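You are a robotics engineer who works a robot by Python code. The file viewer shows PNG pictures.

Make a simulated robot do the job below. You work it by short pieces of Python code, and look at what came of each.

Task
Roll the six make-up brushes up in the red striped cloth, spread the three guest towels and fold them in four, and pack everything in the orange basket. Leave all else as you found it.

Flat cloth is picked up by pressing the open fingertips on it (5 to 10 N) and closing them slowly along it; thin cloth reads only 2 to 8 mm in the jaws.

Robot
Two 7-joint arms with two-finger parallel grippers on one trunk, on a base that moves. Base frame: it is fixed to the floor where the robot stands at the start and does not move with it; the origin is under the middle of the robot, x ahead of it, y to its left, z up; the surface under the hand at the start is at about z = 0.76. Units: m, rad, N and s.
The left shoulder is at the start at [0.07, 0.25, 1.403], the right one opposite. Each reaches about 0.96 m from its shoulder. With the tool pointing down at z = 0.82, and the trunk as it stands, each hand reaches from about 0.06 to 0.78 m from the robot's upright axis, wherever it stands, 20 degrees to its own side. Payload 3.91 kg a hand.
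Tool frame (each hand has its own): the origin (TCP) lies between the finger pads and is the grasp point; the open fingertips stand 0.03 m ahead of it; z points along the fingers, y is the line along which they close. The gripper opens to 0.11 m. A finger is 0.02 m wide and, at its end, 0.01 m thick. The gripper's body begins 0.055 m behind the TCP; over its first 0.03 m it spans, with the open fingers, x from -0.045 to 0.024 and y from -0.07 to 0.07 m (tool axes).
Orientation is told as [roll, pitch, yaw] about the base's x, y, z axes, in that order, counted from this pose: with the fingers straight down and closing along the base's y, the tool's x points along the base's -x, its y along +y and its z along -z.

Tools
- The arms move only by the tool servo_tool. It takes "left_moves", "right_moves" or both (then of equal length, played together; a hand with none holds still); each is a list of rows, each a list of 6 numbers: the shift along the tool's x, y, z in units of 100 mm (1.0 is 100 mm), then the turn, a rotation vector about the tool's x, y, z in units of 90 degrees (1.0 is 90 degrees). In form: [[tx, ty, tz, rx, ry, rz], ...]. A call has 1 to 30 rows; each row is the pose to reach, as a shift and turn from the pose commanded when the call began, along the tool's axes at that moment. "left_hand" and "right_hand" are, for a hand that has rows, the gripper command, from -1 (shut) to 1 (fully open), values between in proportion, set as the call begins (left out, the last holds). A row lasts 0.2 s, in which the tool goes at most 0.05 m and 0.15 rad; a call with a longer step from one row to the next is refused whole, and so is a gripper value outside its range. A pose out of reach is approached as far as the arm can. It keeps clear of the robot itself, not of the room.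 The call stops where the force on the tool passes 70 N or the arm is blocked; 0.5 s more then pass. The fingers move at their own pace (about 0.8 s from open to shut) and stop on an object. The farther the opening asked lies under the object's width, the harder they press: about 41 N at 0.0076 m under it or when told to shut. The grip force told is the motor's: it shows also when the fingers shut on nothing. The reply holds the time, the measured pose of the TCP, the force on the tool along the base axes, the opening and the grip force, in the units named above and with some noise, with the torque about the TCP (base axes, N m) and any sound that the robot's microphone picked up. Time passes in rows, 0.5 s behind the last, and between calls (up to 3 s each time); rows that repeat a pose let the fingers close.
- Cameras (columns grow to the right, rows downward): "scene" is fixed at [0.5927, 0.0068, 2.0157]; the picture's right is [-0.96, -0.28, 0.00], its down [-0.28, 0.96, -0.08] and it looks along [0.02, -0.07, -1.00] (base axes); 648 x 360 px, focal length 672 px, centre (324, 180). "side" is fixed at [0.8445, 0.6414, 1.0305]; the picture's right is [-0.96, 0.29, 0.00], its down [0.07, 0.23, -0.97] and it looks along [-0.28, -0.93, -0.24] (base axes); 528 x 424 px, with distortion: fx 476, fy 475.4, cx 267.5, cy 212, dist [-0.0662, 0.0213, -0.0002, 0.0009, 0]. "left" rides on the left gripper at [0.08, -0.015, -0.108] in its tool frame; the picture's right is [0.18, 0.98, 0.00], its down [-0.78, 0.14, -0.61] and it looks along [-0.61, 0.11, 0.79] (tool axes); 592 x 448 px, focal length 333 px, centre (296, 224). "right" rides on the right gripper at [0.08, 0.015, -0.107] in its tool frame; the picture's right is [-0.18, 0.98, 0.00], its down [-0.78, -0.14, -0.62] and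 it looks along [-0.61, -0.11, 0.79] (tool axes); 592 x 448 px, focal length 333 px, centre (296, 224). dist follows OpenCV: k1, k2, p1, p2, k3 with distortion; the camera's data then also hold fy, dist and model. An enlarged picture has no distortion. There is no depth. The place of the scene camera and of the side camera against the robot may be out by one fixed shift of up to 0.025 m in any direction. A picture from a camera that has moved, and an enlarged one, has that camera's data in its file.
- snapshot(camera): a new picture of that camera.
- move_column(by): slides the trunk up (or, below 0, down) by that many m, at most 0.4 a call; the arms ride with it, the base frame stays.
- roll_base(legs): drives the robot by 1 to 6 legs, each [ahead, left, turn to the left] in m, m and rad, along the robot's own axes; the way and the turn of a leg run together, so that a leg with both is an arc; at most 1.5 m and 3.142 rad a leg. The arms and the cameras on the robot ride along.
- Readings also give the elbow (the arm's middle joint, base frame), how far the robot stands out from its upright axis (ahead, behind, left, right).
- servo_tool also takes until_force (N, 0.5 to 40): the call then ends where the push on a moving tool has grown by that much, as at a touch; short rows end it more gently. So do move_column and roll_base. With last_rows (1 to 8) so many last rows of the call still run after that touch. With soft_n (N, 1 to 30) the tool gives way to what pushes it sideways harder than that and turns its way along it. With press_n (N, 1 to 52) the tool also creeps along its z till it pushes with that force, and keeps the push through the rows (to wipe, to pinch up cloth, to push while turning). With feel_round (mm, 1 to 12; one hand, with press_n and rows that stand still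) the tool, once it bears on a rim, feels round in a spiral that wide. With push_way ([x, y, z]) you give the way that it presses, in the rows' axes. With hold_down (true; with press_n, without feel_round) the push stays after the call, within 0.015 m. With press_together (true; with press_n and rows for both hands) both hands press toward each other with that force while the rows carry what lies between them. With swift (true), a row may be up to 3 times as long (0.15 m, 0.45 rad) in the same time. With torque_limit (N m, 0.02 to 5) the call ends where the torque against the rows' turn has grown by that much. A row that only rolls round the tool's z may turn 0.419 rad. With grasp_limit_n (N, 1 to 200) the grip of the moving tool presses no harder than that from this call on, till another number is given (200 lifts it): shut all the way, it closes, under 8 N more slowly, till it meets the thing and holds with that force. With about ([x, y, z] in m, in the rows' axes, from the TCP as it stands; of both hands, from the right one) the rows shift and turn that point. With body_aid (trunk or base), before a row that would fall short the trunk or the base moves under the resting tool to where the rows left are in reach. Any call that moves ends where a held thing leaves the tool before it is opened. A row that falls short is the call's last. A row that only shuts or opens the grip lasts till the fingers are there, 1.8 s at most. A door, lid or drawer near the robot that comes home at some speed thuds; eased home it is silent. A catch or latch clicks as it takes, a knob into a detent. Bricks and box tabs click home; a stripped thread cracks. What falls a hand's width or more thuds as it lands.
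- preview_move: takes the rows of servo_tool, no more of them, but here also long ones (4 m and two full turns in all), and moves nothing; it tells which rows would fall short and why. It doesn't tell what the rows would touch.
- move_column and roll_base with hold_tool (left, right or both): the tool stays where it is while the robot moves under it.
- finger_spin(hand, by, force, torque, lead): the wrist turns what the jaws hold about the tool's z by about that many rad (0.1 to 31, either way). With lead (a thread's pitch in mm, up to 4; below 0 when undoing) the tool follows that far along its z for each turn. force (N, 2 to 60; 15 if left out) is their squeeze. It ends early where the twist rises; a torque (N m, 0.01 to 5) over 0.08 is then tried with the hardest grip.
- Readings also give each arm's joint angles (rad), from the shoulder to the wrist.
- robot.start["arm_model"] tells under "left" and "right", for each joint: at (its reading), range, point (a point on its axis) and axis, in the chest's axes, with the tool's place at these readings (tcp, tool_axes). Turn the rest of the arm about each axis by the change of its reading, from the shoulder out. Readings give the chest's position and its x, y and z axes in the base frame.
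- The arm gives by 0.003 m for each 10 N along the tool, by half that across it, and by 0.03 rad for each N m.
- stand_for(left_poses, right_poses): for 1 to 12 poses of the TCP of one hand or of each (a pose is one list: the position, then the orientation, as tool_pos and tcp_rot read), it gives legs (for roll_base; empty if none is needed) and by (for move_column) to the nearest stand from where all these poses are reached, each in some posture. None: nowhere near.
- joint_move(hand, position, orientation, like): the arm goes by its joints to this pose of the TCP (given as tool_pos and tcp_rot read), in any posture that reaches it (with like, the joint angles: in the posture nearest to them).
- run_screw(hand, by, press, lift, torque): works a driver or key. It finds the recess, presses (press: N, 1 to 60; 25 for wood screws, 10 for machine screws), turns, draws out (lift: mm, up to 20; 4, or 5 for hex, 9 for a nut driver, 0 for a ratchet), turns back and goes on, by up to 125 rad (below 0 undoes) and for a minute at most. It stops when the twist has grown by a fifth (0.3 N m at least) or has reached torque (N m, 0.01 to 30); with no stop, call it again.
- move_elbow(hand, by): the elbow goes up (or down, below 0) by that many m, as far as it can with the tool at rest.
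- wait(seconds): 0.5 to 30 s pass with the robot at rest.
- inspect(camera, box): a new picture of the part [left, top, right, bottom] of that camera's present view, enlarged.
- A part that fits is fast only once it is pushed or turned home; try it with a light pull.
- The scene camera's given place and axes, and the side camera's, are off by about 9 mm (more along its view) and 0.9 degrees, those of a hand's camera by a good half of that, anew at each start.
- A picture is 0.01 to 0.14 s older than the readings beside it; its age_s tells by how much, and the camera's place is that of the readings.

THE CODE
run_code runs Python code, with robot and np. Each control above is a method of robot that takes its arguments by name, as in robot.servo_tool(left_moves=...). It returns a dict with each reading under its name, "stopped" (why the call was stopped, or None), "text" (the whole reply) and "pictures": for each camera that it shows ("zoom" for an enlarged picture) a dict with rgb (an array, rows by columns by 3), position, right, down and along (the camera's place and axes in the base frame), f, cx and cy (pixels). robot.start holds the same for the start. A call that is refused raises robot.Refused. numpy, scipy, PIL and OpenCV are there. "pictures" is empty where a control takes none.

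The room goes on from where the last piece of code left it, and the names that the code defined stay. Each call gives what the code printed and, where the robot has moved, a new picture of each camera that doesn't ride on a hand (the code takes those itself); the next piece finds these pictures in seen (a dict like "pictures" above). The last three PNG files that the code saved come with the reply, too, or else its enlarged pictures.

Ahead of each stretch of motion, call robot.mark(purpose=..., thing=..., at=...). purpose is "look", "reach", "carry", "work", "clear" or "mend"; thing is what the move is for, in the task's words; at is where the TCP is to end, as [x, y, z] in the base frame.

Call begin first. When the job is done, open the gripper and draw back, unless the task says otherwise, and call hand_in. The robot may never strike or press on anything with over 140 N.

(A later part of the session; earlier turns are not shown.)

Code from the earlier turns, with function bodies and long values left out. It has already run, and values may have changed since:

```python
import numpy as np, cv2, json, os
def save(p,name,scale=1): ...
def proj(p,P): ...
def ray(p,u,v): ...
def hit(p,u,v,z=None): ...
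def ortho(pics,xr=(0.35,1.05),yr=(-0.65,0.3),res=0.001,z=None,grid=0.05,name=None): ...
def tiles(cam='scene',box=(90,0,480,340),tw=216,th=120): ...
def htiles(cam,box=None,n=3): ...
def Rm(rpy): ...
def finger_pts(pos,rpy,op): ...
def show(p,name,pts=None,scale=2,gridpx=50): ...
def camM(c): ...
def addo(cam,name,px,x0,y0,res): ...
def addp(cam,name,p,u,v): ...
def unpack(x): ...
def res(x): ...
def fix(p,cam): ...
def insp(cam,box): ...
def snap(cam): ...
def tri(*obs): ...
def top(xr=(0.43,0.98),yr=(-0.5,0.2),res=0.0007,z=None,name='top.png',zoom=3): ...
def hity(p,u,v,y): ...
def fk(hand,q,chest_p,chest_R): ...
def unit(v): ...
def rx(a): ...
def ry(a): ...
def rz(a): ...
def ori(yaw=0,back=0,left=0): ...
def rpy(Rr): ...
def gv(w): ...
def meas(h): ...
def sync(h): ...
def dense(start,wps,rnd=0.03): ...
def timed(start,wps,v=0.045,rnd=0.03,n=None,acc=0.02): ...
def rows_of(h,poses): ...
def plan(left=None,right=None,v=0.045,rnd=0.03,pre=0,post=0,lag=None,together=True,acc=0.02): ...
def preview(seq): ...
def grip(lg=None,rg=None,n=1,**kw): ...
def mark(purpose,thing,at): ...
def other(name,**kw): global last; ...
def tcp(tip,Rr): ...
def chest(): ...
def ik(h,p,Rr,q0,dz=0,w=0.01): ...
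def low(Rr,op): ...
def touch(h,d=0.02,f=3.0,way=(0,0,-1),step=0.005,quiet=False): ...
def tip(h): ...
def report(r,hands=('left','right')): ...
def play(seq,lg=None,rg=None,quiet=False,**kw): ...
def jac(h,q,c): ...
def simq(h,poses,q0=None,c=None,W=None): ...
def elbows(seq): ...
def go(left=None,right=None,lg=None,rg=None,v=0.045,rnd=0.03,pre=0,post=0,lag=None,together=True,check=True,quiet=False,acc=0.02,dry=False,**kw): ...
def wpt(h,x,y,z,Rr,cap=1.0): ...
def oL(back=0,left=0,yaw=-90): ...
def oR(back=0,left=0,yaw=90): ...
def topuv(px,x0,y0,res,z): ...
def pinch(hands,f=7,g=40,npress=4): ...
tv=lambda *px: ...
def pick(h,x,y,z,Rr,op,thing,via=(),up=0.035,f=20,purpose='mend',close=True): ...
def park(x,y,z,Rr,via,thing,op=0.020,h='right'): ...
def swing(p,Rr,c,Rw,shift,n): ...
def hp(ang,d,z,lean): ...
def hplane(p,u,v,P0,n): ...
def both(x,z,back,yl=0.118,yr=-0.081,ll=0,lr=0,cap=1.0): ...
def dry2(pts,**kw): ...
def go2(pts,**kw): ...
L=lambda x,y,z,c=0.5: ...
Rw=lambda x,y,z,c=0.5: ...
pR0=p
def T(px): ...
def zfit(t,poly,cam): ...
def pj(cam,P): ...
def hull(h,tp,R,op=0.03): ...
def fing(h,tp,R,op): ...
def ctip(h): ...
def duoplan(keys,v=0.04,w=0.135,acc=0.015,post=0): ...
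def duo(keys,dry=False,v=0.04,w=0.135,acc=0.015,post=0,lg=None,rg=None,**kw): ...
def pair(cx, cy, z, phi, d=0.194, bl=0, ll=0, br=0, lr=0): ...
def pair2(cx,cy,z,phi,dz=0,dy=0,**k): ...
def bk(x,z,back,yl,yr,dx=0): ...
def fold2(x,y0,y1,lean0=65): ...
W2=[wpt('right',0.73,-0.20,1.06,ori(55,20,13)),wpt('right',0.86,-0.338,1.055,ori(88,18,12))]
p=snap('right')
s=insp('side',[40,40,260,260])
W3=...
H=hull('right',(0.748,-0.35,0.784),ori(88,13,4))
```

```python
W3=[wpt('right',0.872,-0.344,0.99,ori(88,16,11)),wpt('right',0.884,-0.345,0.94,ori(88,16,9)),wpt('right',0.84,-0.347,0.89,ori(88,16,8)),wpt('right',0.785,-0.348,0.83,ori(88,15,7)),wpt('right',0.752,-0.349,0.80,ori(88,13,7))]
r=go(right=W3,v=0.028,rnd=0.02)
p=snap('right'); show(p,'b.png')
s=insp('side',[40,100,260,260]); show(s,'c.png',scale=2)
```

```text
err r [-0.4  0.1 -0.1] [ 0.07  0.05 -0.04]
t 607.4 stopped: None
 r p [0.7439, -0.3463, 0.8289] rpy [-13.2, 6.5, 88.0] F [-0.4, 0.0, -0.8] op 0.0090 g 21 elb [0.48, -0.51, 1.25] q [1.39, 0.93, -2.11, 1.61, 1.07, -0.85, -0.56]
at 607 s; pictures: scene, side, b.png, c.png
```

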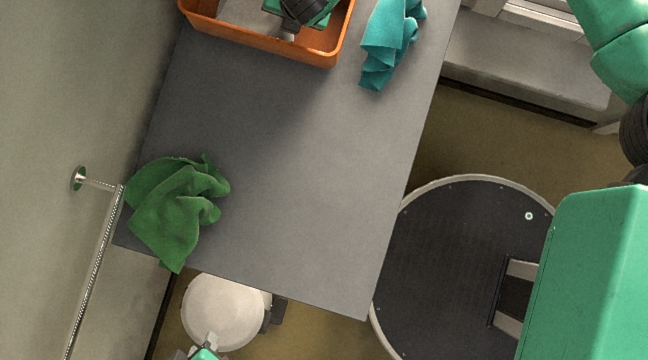

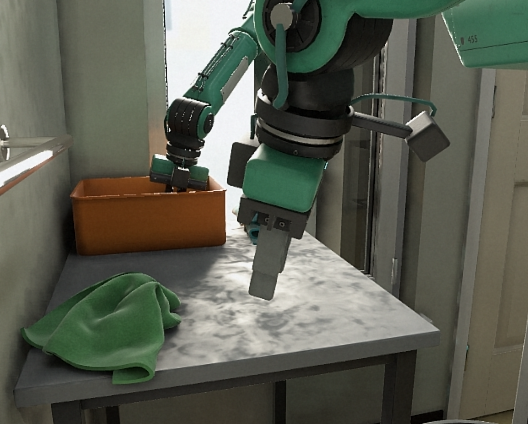

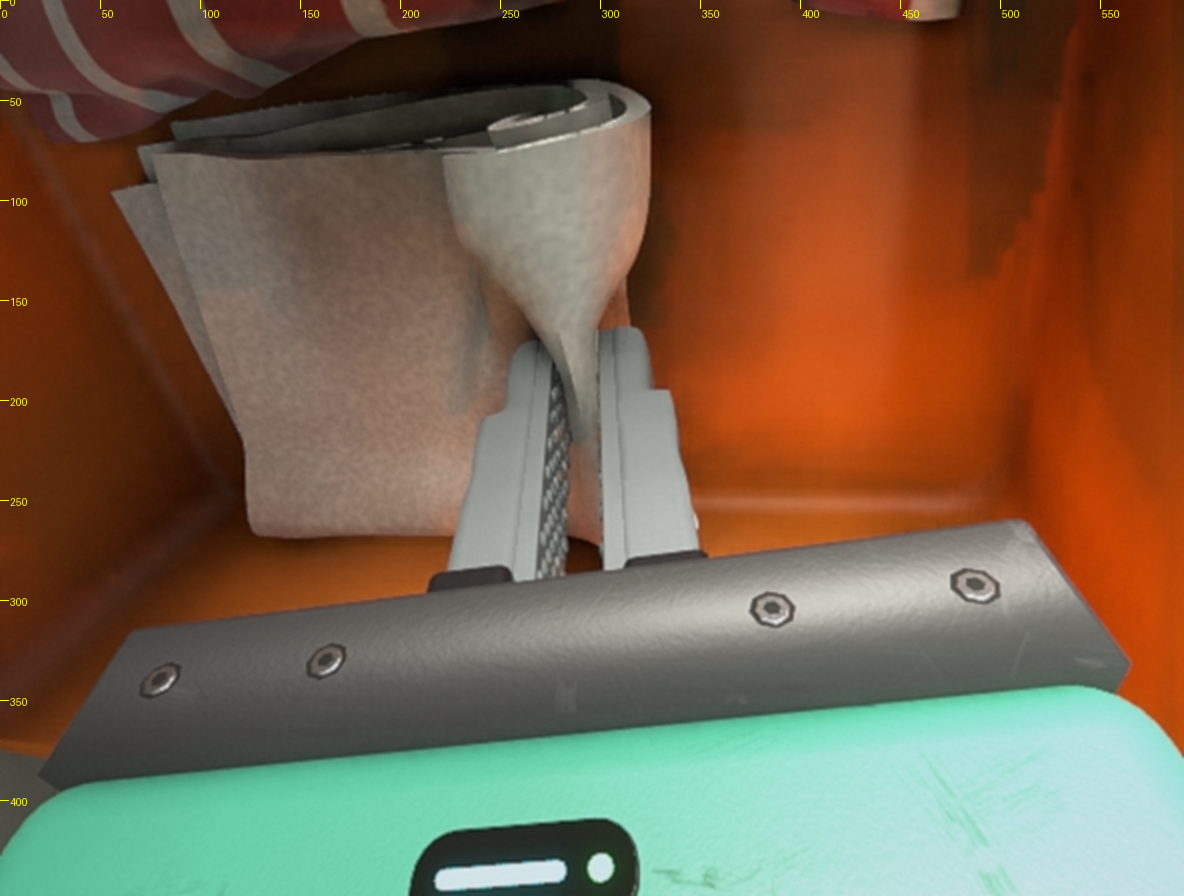

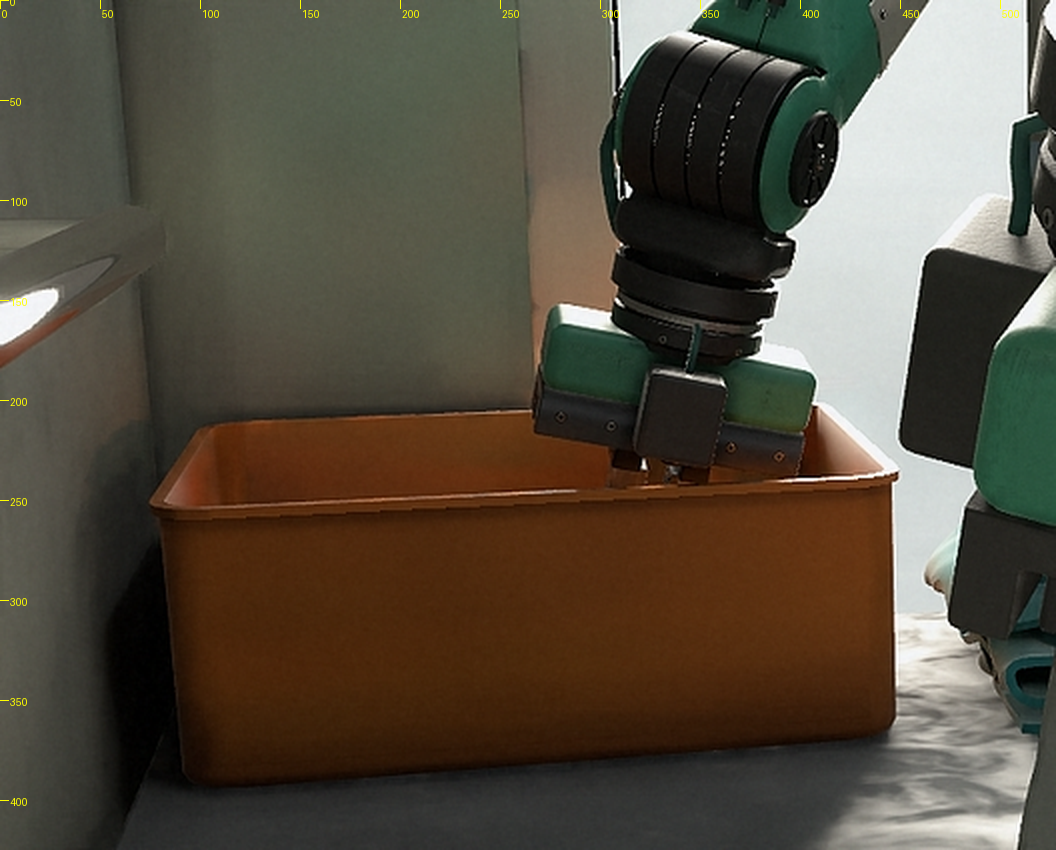

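```python
r=go(right=[wpt('right',0.748,-0.349,0.784,ori(88,13,7))],v=0.012)
mark('clear','grey guest towel',[0.75,-0.30,0.95])
W=[wpt('right',0.741,-0.349,0.81,ori(88,12,8)),wpt('right',0.745,-0.342,0.87,ori(88,8,12)),wpt('right',0.77,-0.30,0.925,ori(88,3,12))]
go(right=W,dry=True)
r=go(right=W,rg=0.036,pre=2,v=0.025,rnd=0.02)
p=snap('right'); show(p,'b.png')
top((0.72,0.98),(-0.10,0.20),0.00025,0.785,name='top.png',zoom=6)
```

```text
err r [-0.5  0.2  1.5] [ 0.08  0.16 -0.05]
t 608.0 stopped: None
 r p [0.7398, -0.3462, 0.8145] rpy [-13.1, 6.5, 88.0] F [-0.4, 0.5, 1.7] op 0.0090 g 22 elb [0.48, -0.51, 1.24] q [1.36, 0.92, -2.11, 1.6, 1.05, -0.83, -0.55]
6 every row is in reach {'right': {'ymin': np.float64(-0.512), 'ymax': np.float64(-0.483), 'zmin': np.float64(1.245), 'end': array([ 0.51, -0.48,  1.3 ]), 'q': array([ 1.6 ,  0.83, -2.04,  1.65,  1.36, -1.24, -0.65]), 'margin': array([1.37, 1.23, 0.46, 0.82, 1.5 , 0.77, 2.35])}}
  err r [-0.6  0.3 -1.4] [-0.04 -0.18 -0.14]
t 610.7 stopped: None
 r p [0.7668, -0.2945, 0.9529] rpy [-3.6, 11.9, 87.8] F [0.0, -0.1, -0.8] op 0.0358 g 0 elb [0.51, -0.48, 1.31] q [1.62, 0.83, -2.07, 1.66, 1.36, -1.23, -0.64]
at 611 s; pictures: scene, side, b.png, top.png
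```

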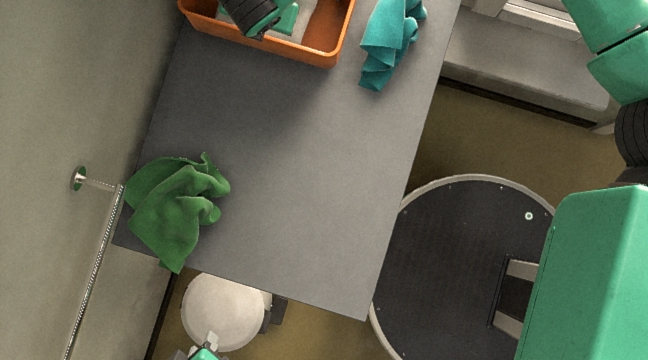

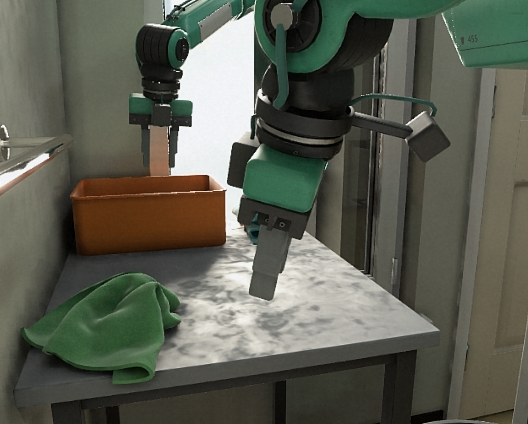

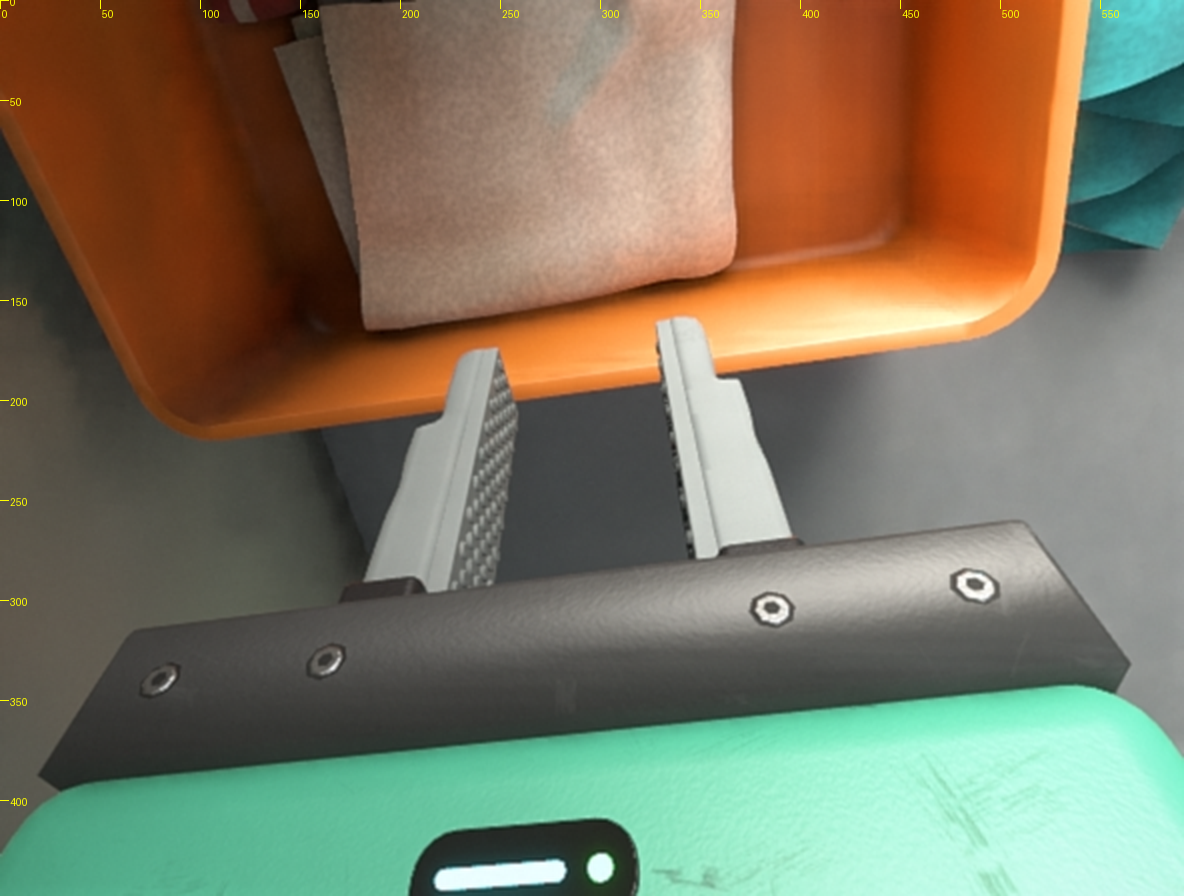

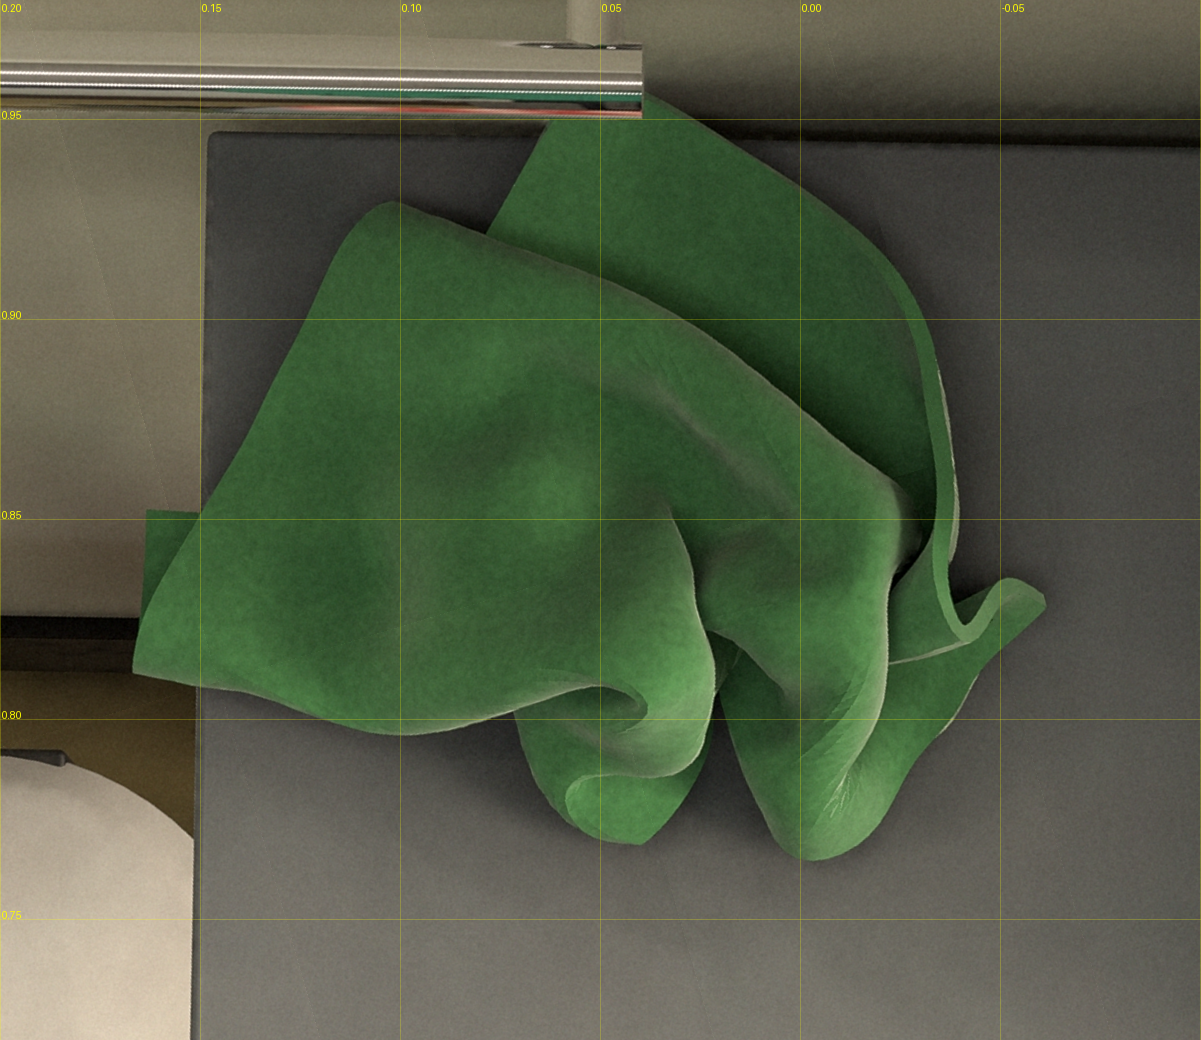

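```python
pB1=p
sG=insp('side',[10,260,195,400]); show(sG,'a.png',scale=2)
pl=snap('left'); show(pl,'b.png')
print(np.round(hit(p,185,165,0.78),3),np.round(hit(p,367,130,0.78),3),np.round(hit(p,137,24,0.772),3),np.round(hit(p,161,2,0.78),3))
```

```text
[ 0.887 -0.289  0.78 ] [ 0.718 -0.29   0.78 ] [ 0.889 -0.406  0.772] [ 0.861 -0.414  0.78 ]
at 611 s; pictures: a.png, b.png
```

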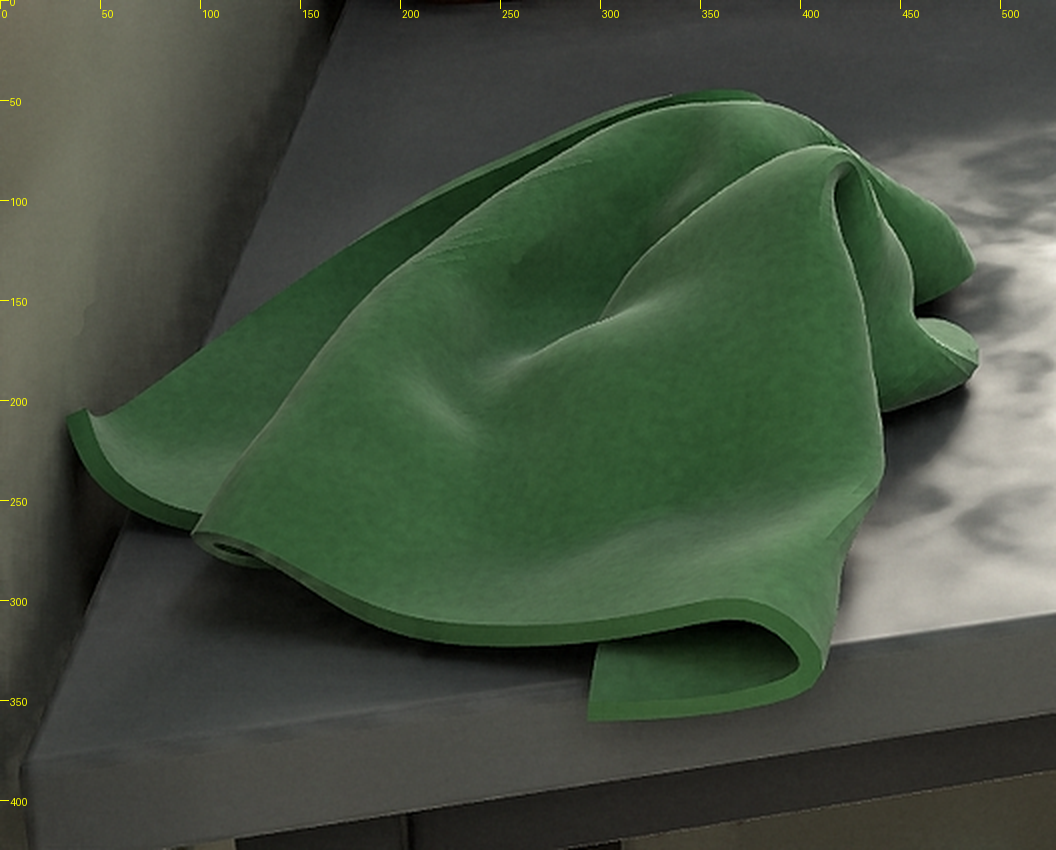

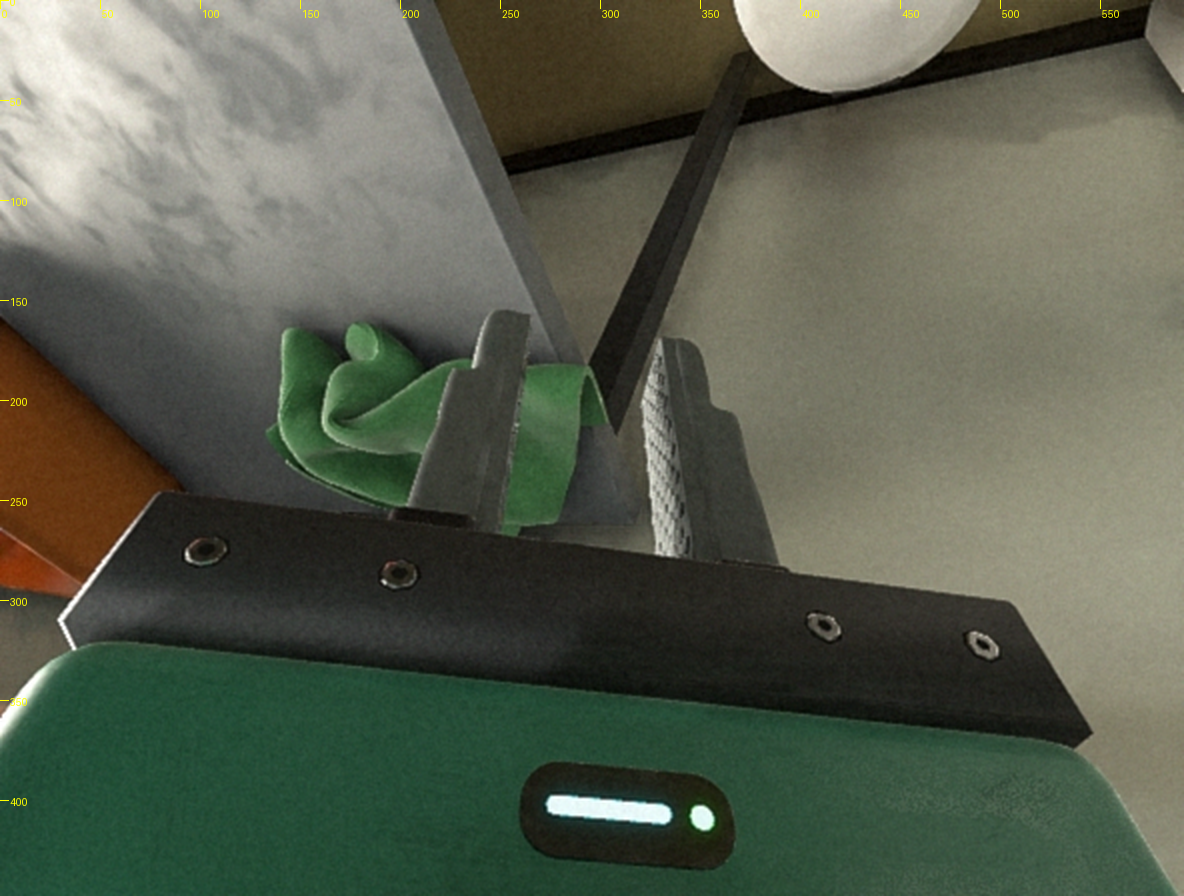

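```python
def T(px): return topuv(px,0.98,0.20,0.00025,0.785)
print('P',tri(T((146,511)),(sG,295,355)))
print('Q',tri(T((648,97)),(sG,43,206)))
edge=np.array([(43,206),(60,202),(100,175),(150,140),(200,105),(250,78),(300,56),(340,46),(380,48)],float)
for px in [(690,118),(740,150),(800,190),(870,240),(915,300),(940,400),(946,500),(942,590),(965,635)]:
    print(px,zfit(T(px),edge,sG))
ridge=np.array([(97,265),(130,215),(170,162),(210,128),(260,88),(300,63),(350,51),(400,58)],float)
for px in [(400,204),(500,238),(600,277),(700,335),(800,410)]:
    print('ridge',px,zfit(T(px),ridge,sG))
pe=np.array([(97,268),(130,277),(170,301),(220,316),(280,315),(330,309),(370,304),(400,317)],float)
for px in [(360,225),(300,320),(250,425),(200,512),(160,580),(140,630)]:
    print('topedge',px,zfit(T(px),pe,sG))
print(np.round(hit(*T((1045,600)),0.775),4),np.round(hit(*T((1010,580)),0.785),4))
```

```text
P (array([0.8575, 0.1664, 0.7617]), np.float64(0.0002))
Q (array([0.9617, 0.0385, 0.7743]), np.float64(0.0026))
(690, 118) [0.9534 0.0277 0.775 ]
(740, 150) [0.9451 0.0151 0.776 ]
(800, 190) [ 0.9344 -0.      0.778 ]
(870, 240) [ 0.9209 -0.0175  0.7815]
(915, 300) [ 0.904  -0.0286  0.7885]
(940, 400) [ 0.8765 -0.0344  0.799 ]
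(946, 500) [ 0.85   -0.0355  0.807 ]
(942, 590) [ 0.8277 -0.0345  0.808 ]
(965, 635) [ 0.8174 -0.0403  0.8045]
ridge (400, 204) [0.9308 0.1005 0.7785]
ridge (500, 238) [0.9196 0.0749 0.788 ]
ridge (600, 277) [0.908  0.0498 0.795 ]
ridge (700, 335) [0.8926 0.0249 0.799 ]
ridge (800, 410) [8.725e-01 3.000e-04 8.055e-01]
topedge (360, 225) [0.9261 0.1107 0.7765]
topedge (300, 320) [0.9041 0.1265 0.769 ]
topedge (250, 425) [0.8782 0.1395 0.766 ]
topedge (200, 512) [0.8553 0.1517 0.77  ]
topedge (160, 580) [0.837  0.1613 0.775 ]
topedge (140, 630) [0.8246 0.1664 0.774 ]
[ 0.832  -0.0618  0.775 ] [ 0.8349 -0.0524  0.785 ]
at 611 s; pictures: none, as the robot has not moved
```

```python
RP=rz(-8)@ori(0,0,78); RQ=ori(0,27,0)
print(RP.round(2))
WL=[wpt('left',0.80,0.24,0.82,ori(-12,6,55)),wpt('left',0.850,0.195,0.768,RP)]
WR=[wpt('right',0.83,-0.13,0.89,ori(45,18,4)),wpt('right',0.917,0.03,0.815,RQ)]
for h,tp,R in [('right',(0.932,0.03,0.768),RQ),('right',(0.917,0.03,0.815),RQ),('left',(0.853,0.156,0.762),RP)]:
    H=hull(h,tp,R); print(h,H.min(0).round(3),H.max(0).round(3),'near rail z:',H[(H[:,2]>0.94)][:,0].max().round(3) if (H[:,2]>0.94).any() else None)
go(left=WL+[wpt('left',0.853,0.156,0.762,RP)],right=WR+[wpt('right',0.932,0.03,0.768,RQ)],dry=True)
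```

```text
[[-0.99  0.03 -0.14]
 [ 0.14  0.21 -0.97]
 [ 0.   -0.98 -0.21]]
right [ 0.76  -0.04   0.763] [0.941 0.1   1.04 ] near rail z: 0.895
right [ 0.745 -0.04   0.81 ] [0.926 0.1   1.087] near rail z: 0.896
left [0.768 0.149 0.711] [0.941 0.439 0.869] near rail z: None
15 left hand would fall short: row 12, 13, 14, 15 (row 12: the arm is stretched; short by 0.01 m and 0.052 rad; the last pose is in reach with the trunk moved by -0.1 m; with body_aid the robot looks for a place from which the rows are in reach) {'left': {'ymin': np.float64(0.293), 'ymax': np.float64(0.697), 'zmin': np.float64(1.066), 'end': array([0.34, 0.65, 1.15]), 'q': array([ 0.57,  1.13, -1.22,  2.29,  2.61, -0.63, -0.06]), 'margin': array([ 1.54,  0.43,  0.62, -0.38,  0.16,  0.28,  2.29])}, 'right': {'ymin': np.float64(-0.479), 'ymax': np.float64(-0.201), 'zmin': np.float64(1.13), 'end': array([ 0.59, -0.2 ,  1.13]), 'q': array([ 1.13,  0.05, -1.77,  0.79,  0.93, -0.84,  1.09]), 'margin': array([1.36, 0.45, 0.51, 0.76, 1.5 , 0.79, 1.85])}}
at 611 s; pictures: scene, side
```

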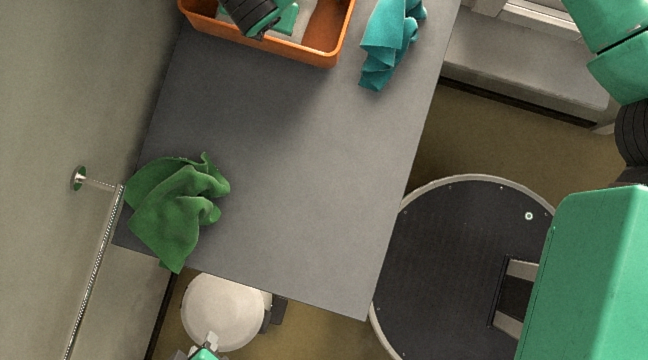

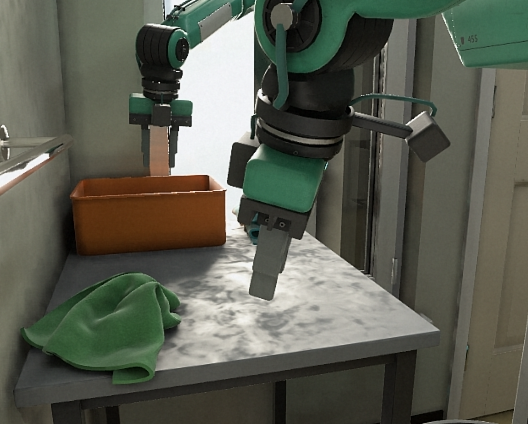

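```python
RP=rz(22)@ori(0,0,76); RQ=ori(0,30,0)
print(RP.round(2))
WL=[wpt('left',0.79,0.235,0.825,rz(8)@ori(-8,5,52)),wpt('left',0.838,0.192,0.770,RP)]
WR=[wpt('right',0.83,-0.13,0.885,ori(45,20,4)),wpt('right',0.908,0.025,0.815,RQ)]
for h,tp,R in [('right',(0.932,0.027,0.768),RQ),('left',(0.853,0.156,0.762),RP)]:
    H=hull(h,tp,R); print(h,H.min(0).round(3),H.max(0).round(3))
go(left=WL+[wpt('left',0.853,0.156,0.762,RP)],right=WR+[wpt('right',0.932,0.027,0.768,RQ)],dry=True)
```

```text
[[-0.93 -0.09  0.36]
 [-0.37  0.22 -0.9 ]
 [ 0.   -0.97 -0.24]]
right [ 0.749 -0.043  0.763] [0.941 0.097 1.035]
left [0.702 0.146 0.715] [0.868 0.429 0.878]
15 every row is in reach {'left': {'ymin': np.float64(0.442), 'ymax': np.float64(0.596), 'zmin': np.float64(1.019), 'end': array([0.48, 0.44, 1.02]), 'q': array([ 0.69,  0.41, -1.13,  0.74,  2.72, -0.84, -0.53]), 'margin': array([1.54, 0.81, 0.62, 0.71, 0.14, 1.17, 2.47])}, 'right': {'ymin': np.float64(-0.479), 'ymax': np.float64(-0.211), 'zmin': np.float64(1.124), 'end': array([ 0.59, -0.21,  1.12]), 'q': array([ 1.12,  0.08, -1.75,  0.84,  0.81, -0.83,  1.17]), 'margin': array([1.36, 0.48, 0.51, 0.81, 1.5 , 0.79, 1.77])}}
at 611 s; pictures: scene, side
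```

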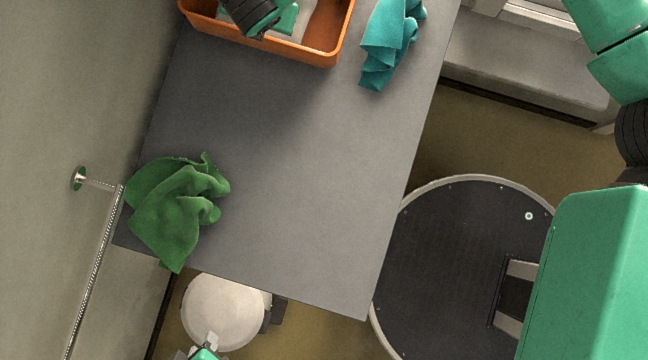

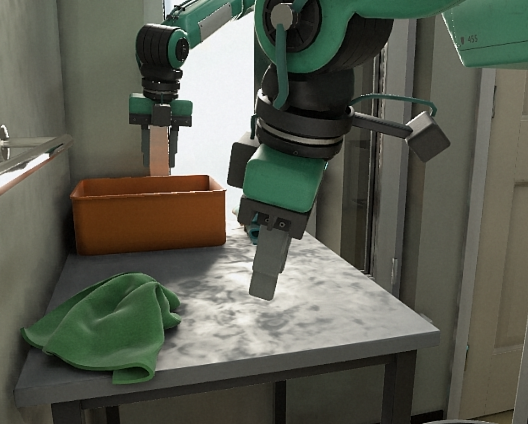

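```python
mark('reach','green guest towel',[0.917,0.027,0.794])
r=go(left=WL,right=WR,lg=0.024,rg=0.028)
p=snap('right'); pl=snap('left')
show(p,'b.png',pts=fing('right',(0.932,0.027,0.768),RQ,0.028))
show(pl,'a.png',pts=fing('left',(0.853,0.157,0.762),RP,0.024))
s=snap('side'); show(s,'c.png',scale=2)
```

```text
err l [-0.2  0.2 -1.4] [-0.1   0.02  0.29]
  err r [ 2.4 -1.5  0.2] [-0.1  -0.02 -0.17]
t 615.0 stopped: None
 l p [0.8289, 0.2232, 0.7764] rpy [-76.1, 0.1, 22.3] F [-0.3, -1.5, 0.5] op 0.0238 g 0 elb [0.44, 0.46, 1.0] q [0.57, 0.46, -0.88, 0.87, 2.46, -0.88, -0.4]
 r p [0.8944, 0.0225, 0.8412] rpy [-0.1, -30.0, -0.1] F [-0.4, 0.1, -1.3] op 0.0288 g 0 elb [0.6, -0.26, 1.15] q [1.18, 0.19, -1.74, 1.12, 0.77, -0.97, 1.28]
at 615 s; pictures: scene, side, b.png, a.png, c.png
```

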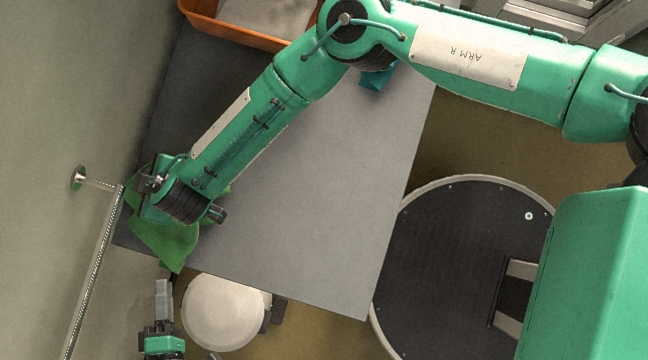

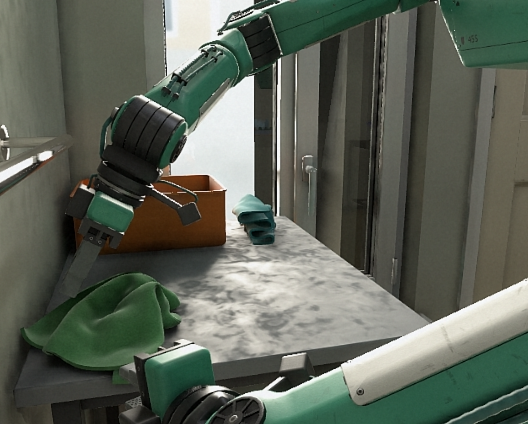

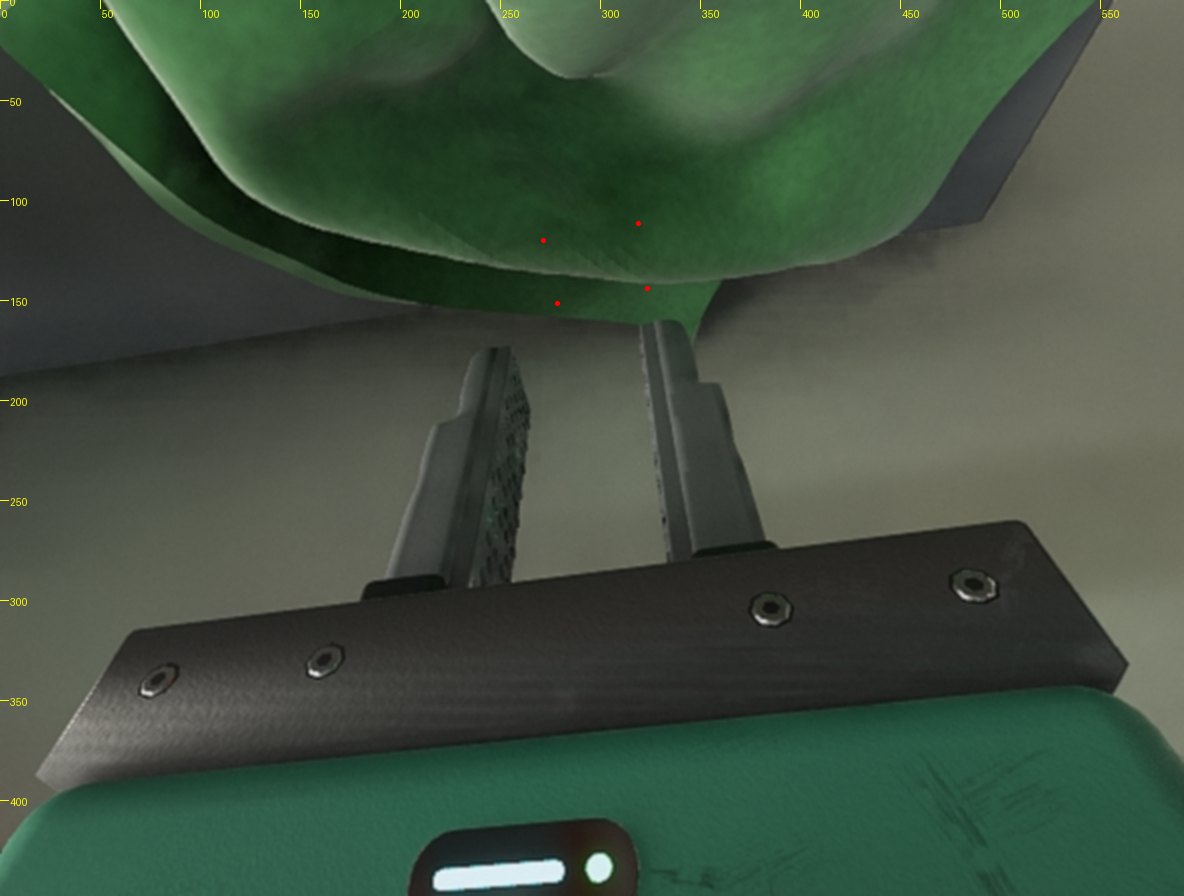

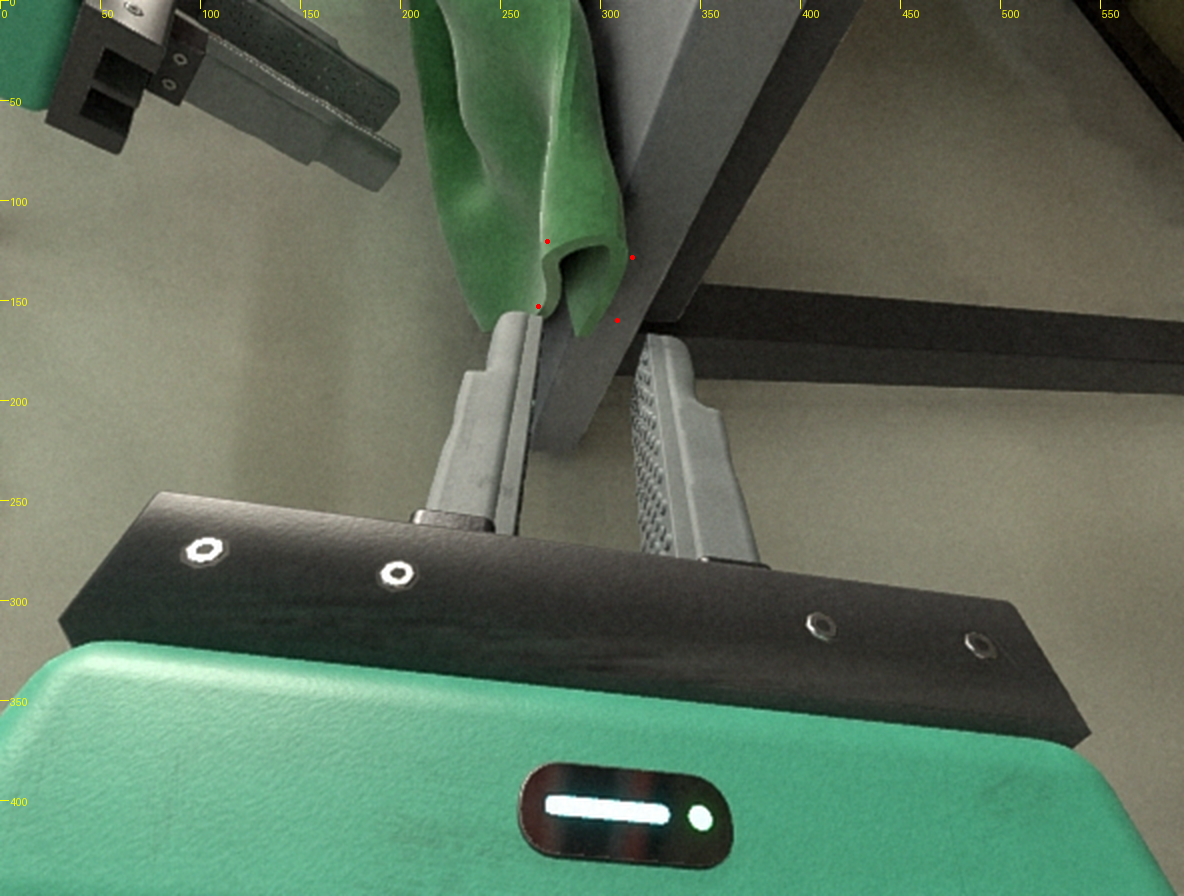

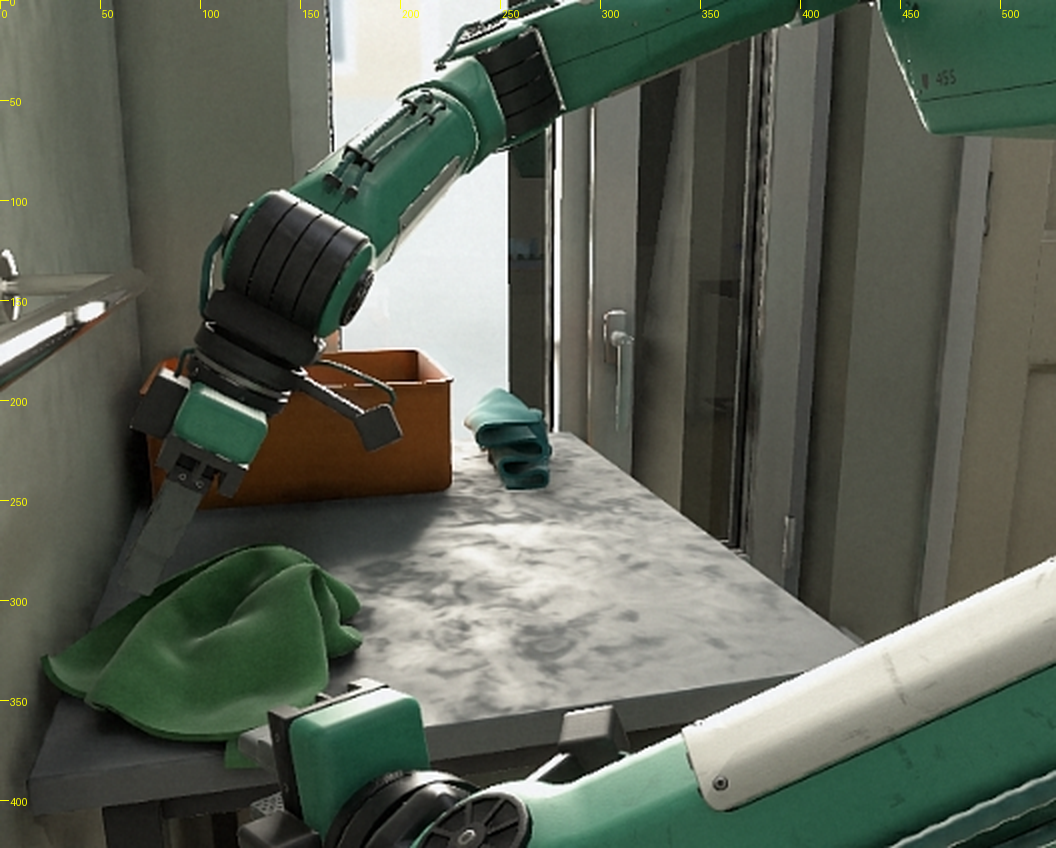

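```python
print(pj(pl,(0.8575,0.1664,0.7617)),pj(pl,(0.8575,0.1664,0.758)),pj(pl,(0.8575,0.1525,0.76)),pj(pl,(0.95,0.151,0.76)),pj(pl,(0.80,0.1534,0.76)))
z=insp('left',[230,90,350,200]); show(z,'a.png',pts=[(0.8575,0.1664,0.7617),(0.8575,0.1525,0.76),(0.90,0.1518,0.76),(0.82,0.153,0.76)])
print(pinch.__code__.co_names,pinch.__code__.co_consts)
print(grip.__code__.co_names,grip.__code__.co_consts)
```

```text
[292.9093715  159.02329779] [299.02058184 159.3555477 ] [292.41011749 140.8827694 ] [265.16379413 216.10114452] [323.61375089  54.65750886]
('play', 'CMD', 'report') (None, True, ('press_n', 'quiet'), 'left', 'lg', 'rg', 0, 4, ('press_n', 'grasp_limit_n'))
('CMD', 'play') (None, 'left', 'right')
at 615 s; pictures: a.png
```

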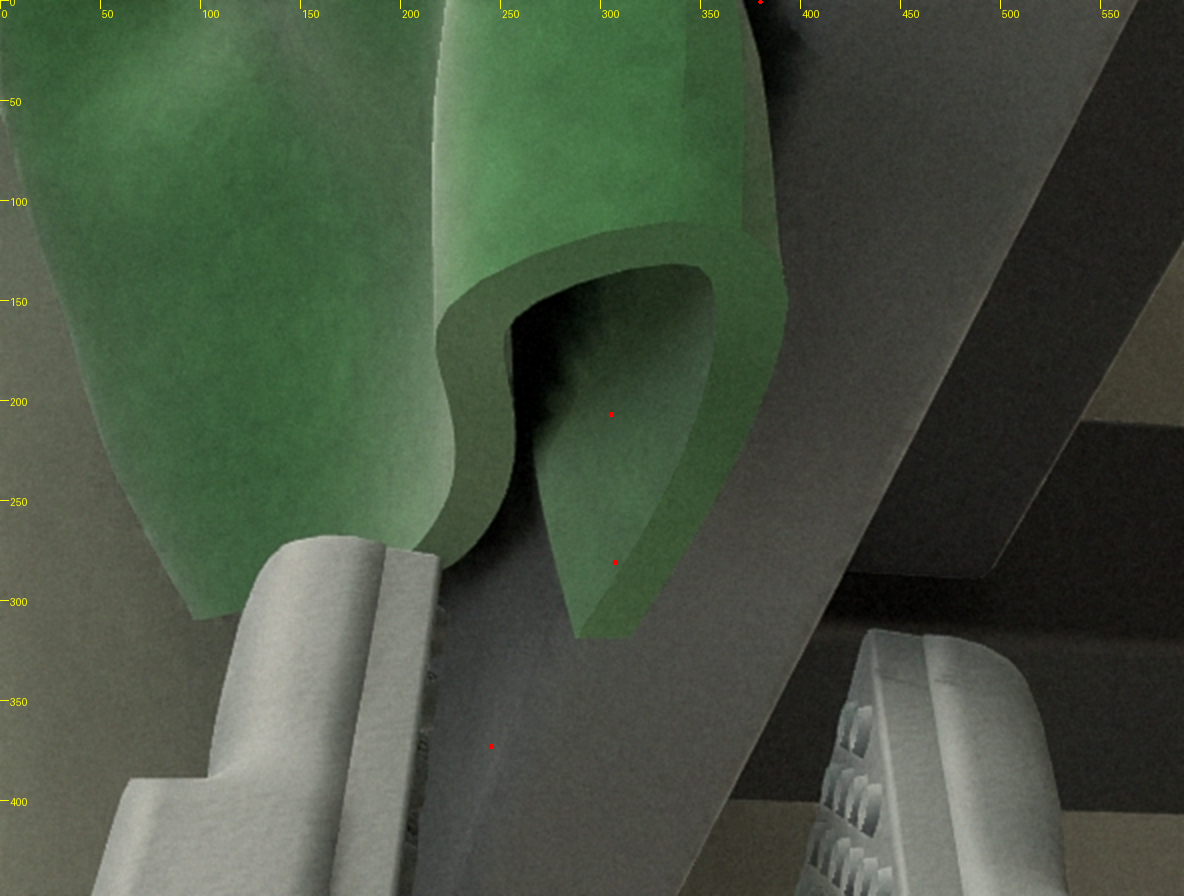

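```python
r=go(left=[wpt('left',0.850,0.176,0.7635,RP),wpt('left',0.857,0.1585,0.760,RP)],right=[wpt('right',0.925,0.028,0.795,RQ),wpt('right',0.938,0.030,0.772,RQ)],lg=0.016,v=0.012,rnd=0.01,until_force=6)
p=snap('right'); show(p,'b.png')
z=insp('left',[230,110,360,230]); show(z,'a.png')
s=insp('side',[0,130,200,400]); show(s,'c.png',scale=2)
```

```text
err l [0.2 0.8 0.4] [0.26 0.35 0.29]
  err r [-0.2  0.5 -0.6] [-0.1   0.21 -0.17]
t 617.7 stopped: None
 l p [0.8483, 0.1903, 0.7682] rpy [-75.6, 0.2, 22.3] F [-0.4, -1.4, 0.4] op 0.0168 g 0 elb [0.46, 0.43, 1.0] q [0.6, 0.36, -0.84, 0.76, 2.38, -0.89, -0.4]
 r p [0.9218, 0.0295, 0.7974] rpy [-0.1, -29.8, -0.1] F [-0.6, -0.2, -1.2] op 0.0258 g 0 elb [0.59, -0.21, 1.12] q [1.12, 0.08, -1.73, 0.84, 0.8, -0.85, 1.16]
at 618 s; pictures: scene, side, b.png, a.png, c.png
```

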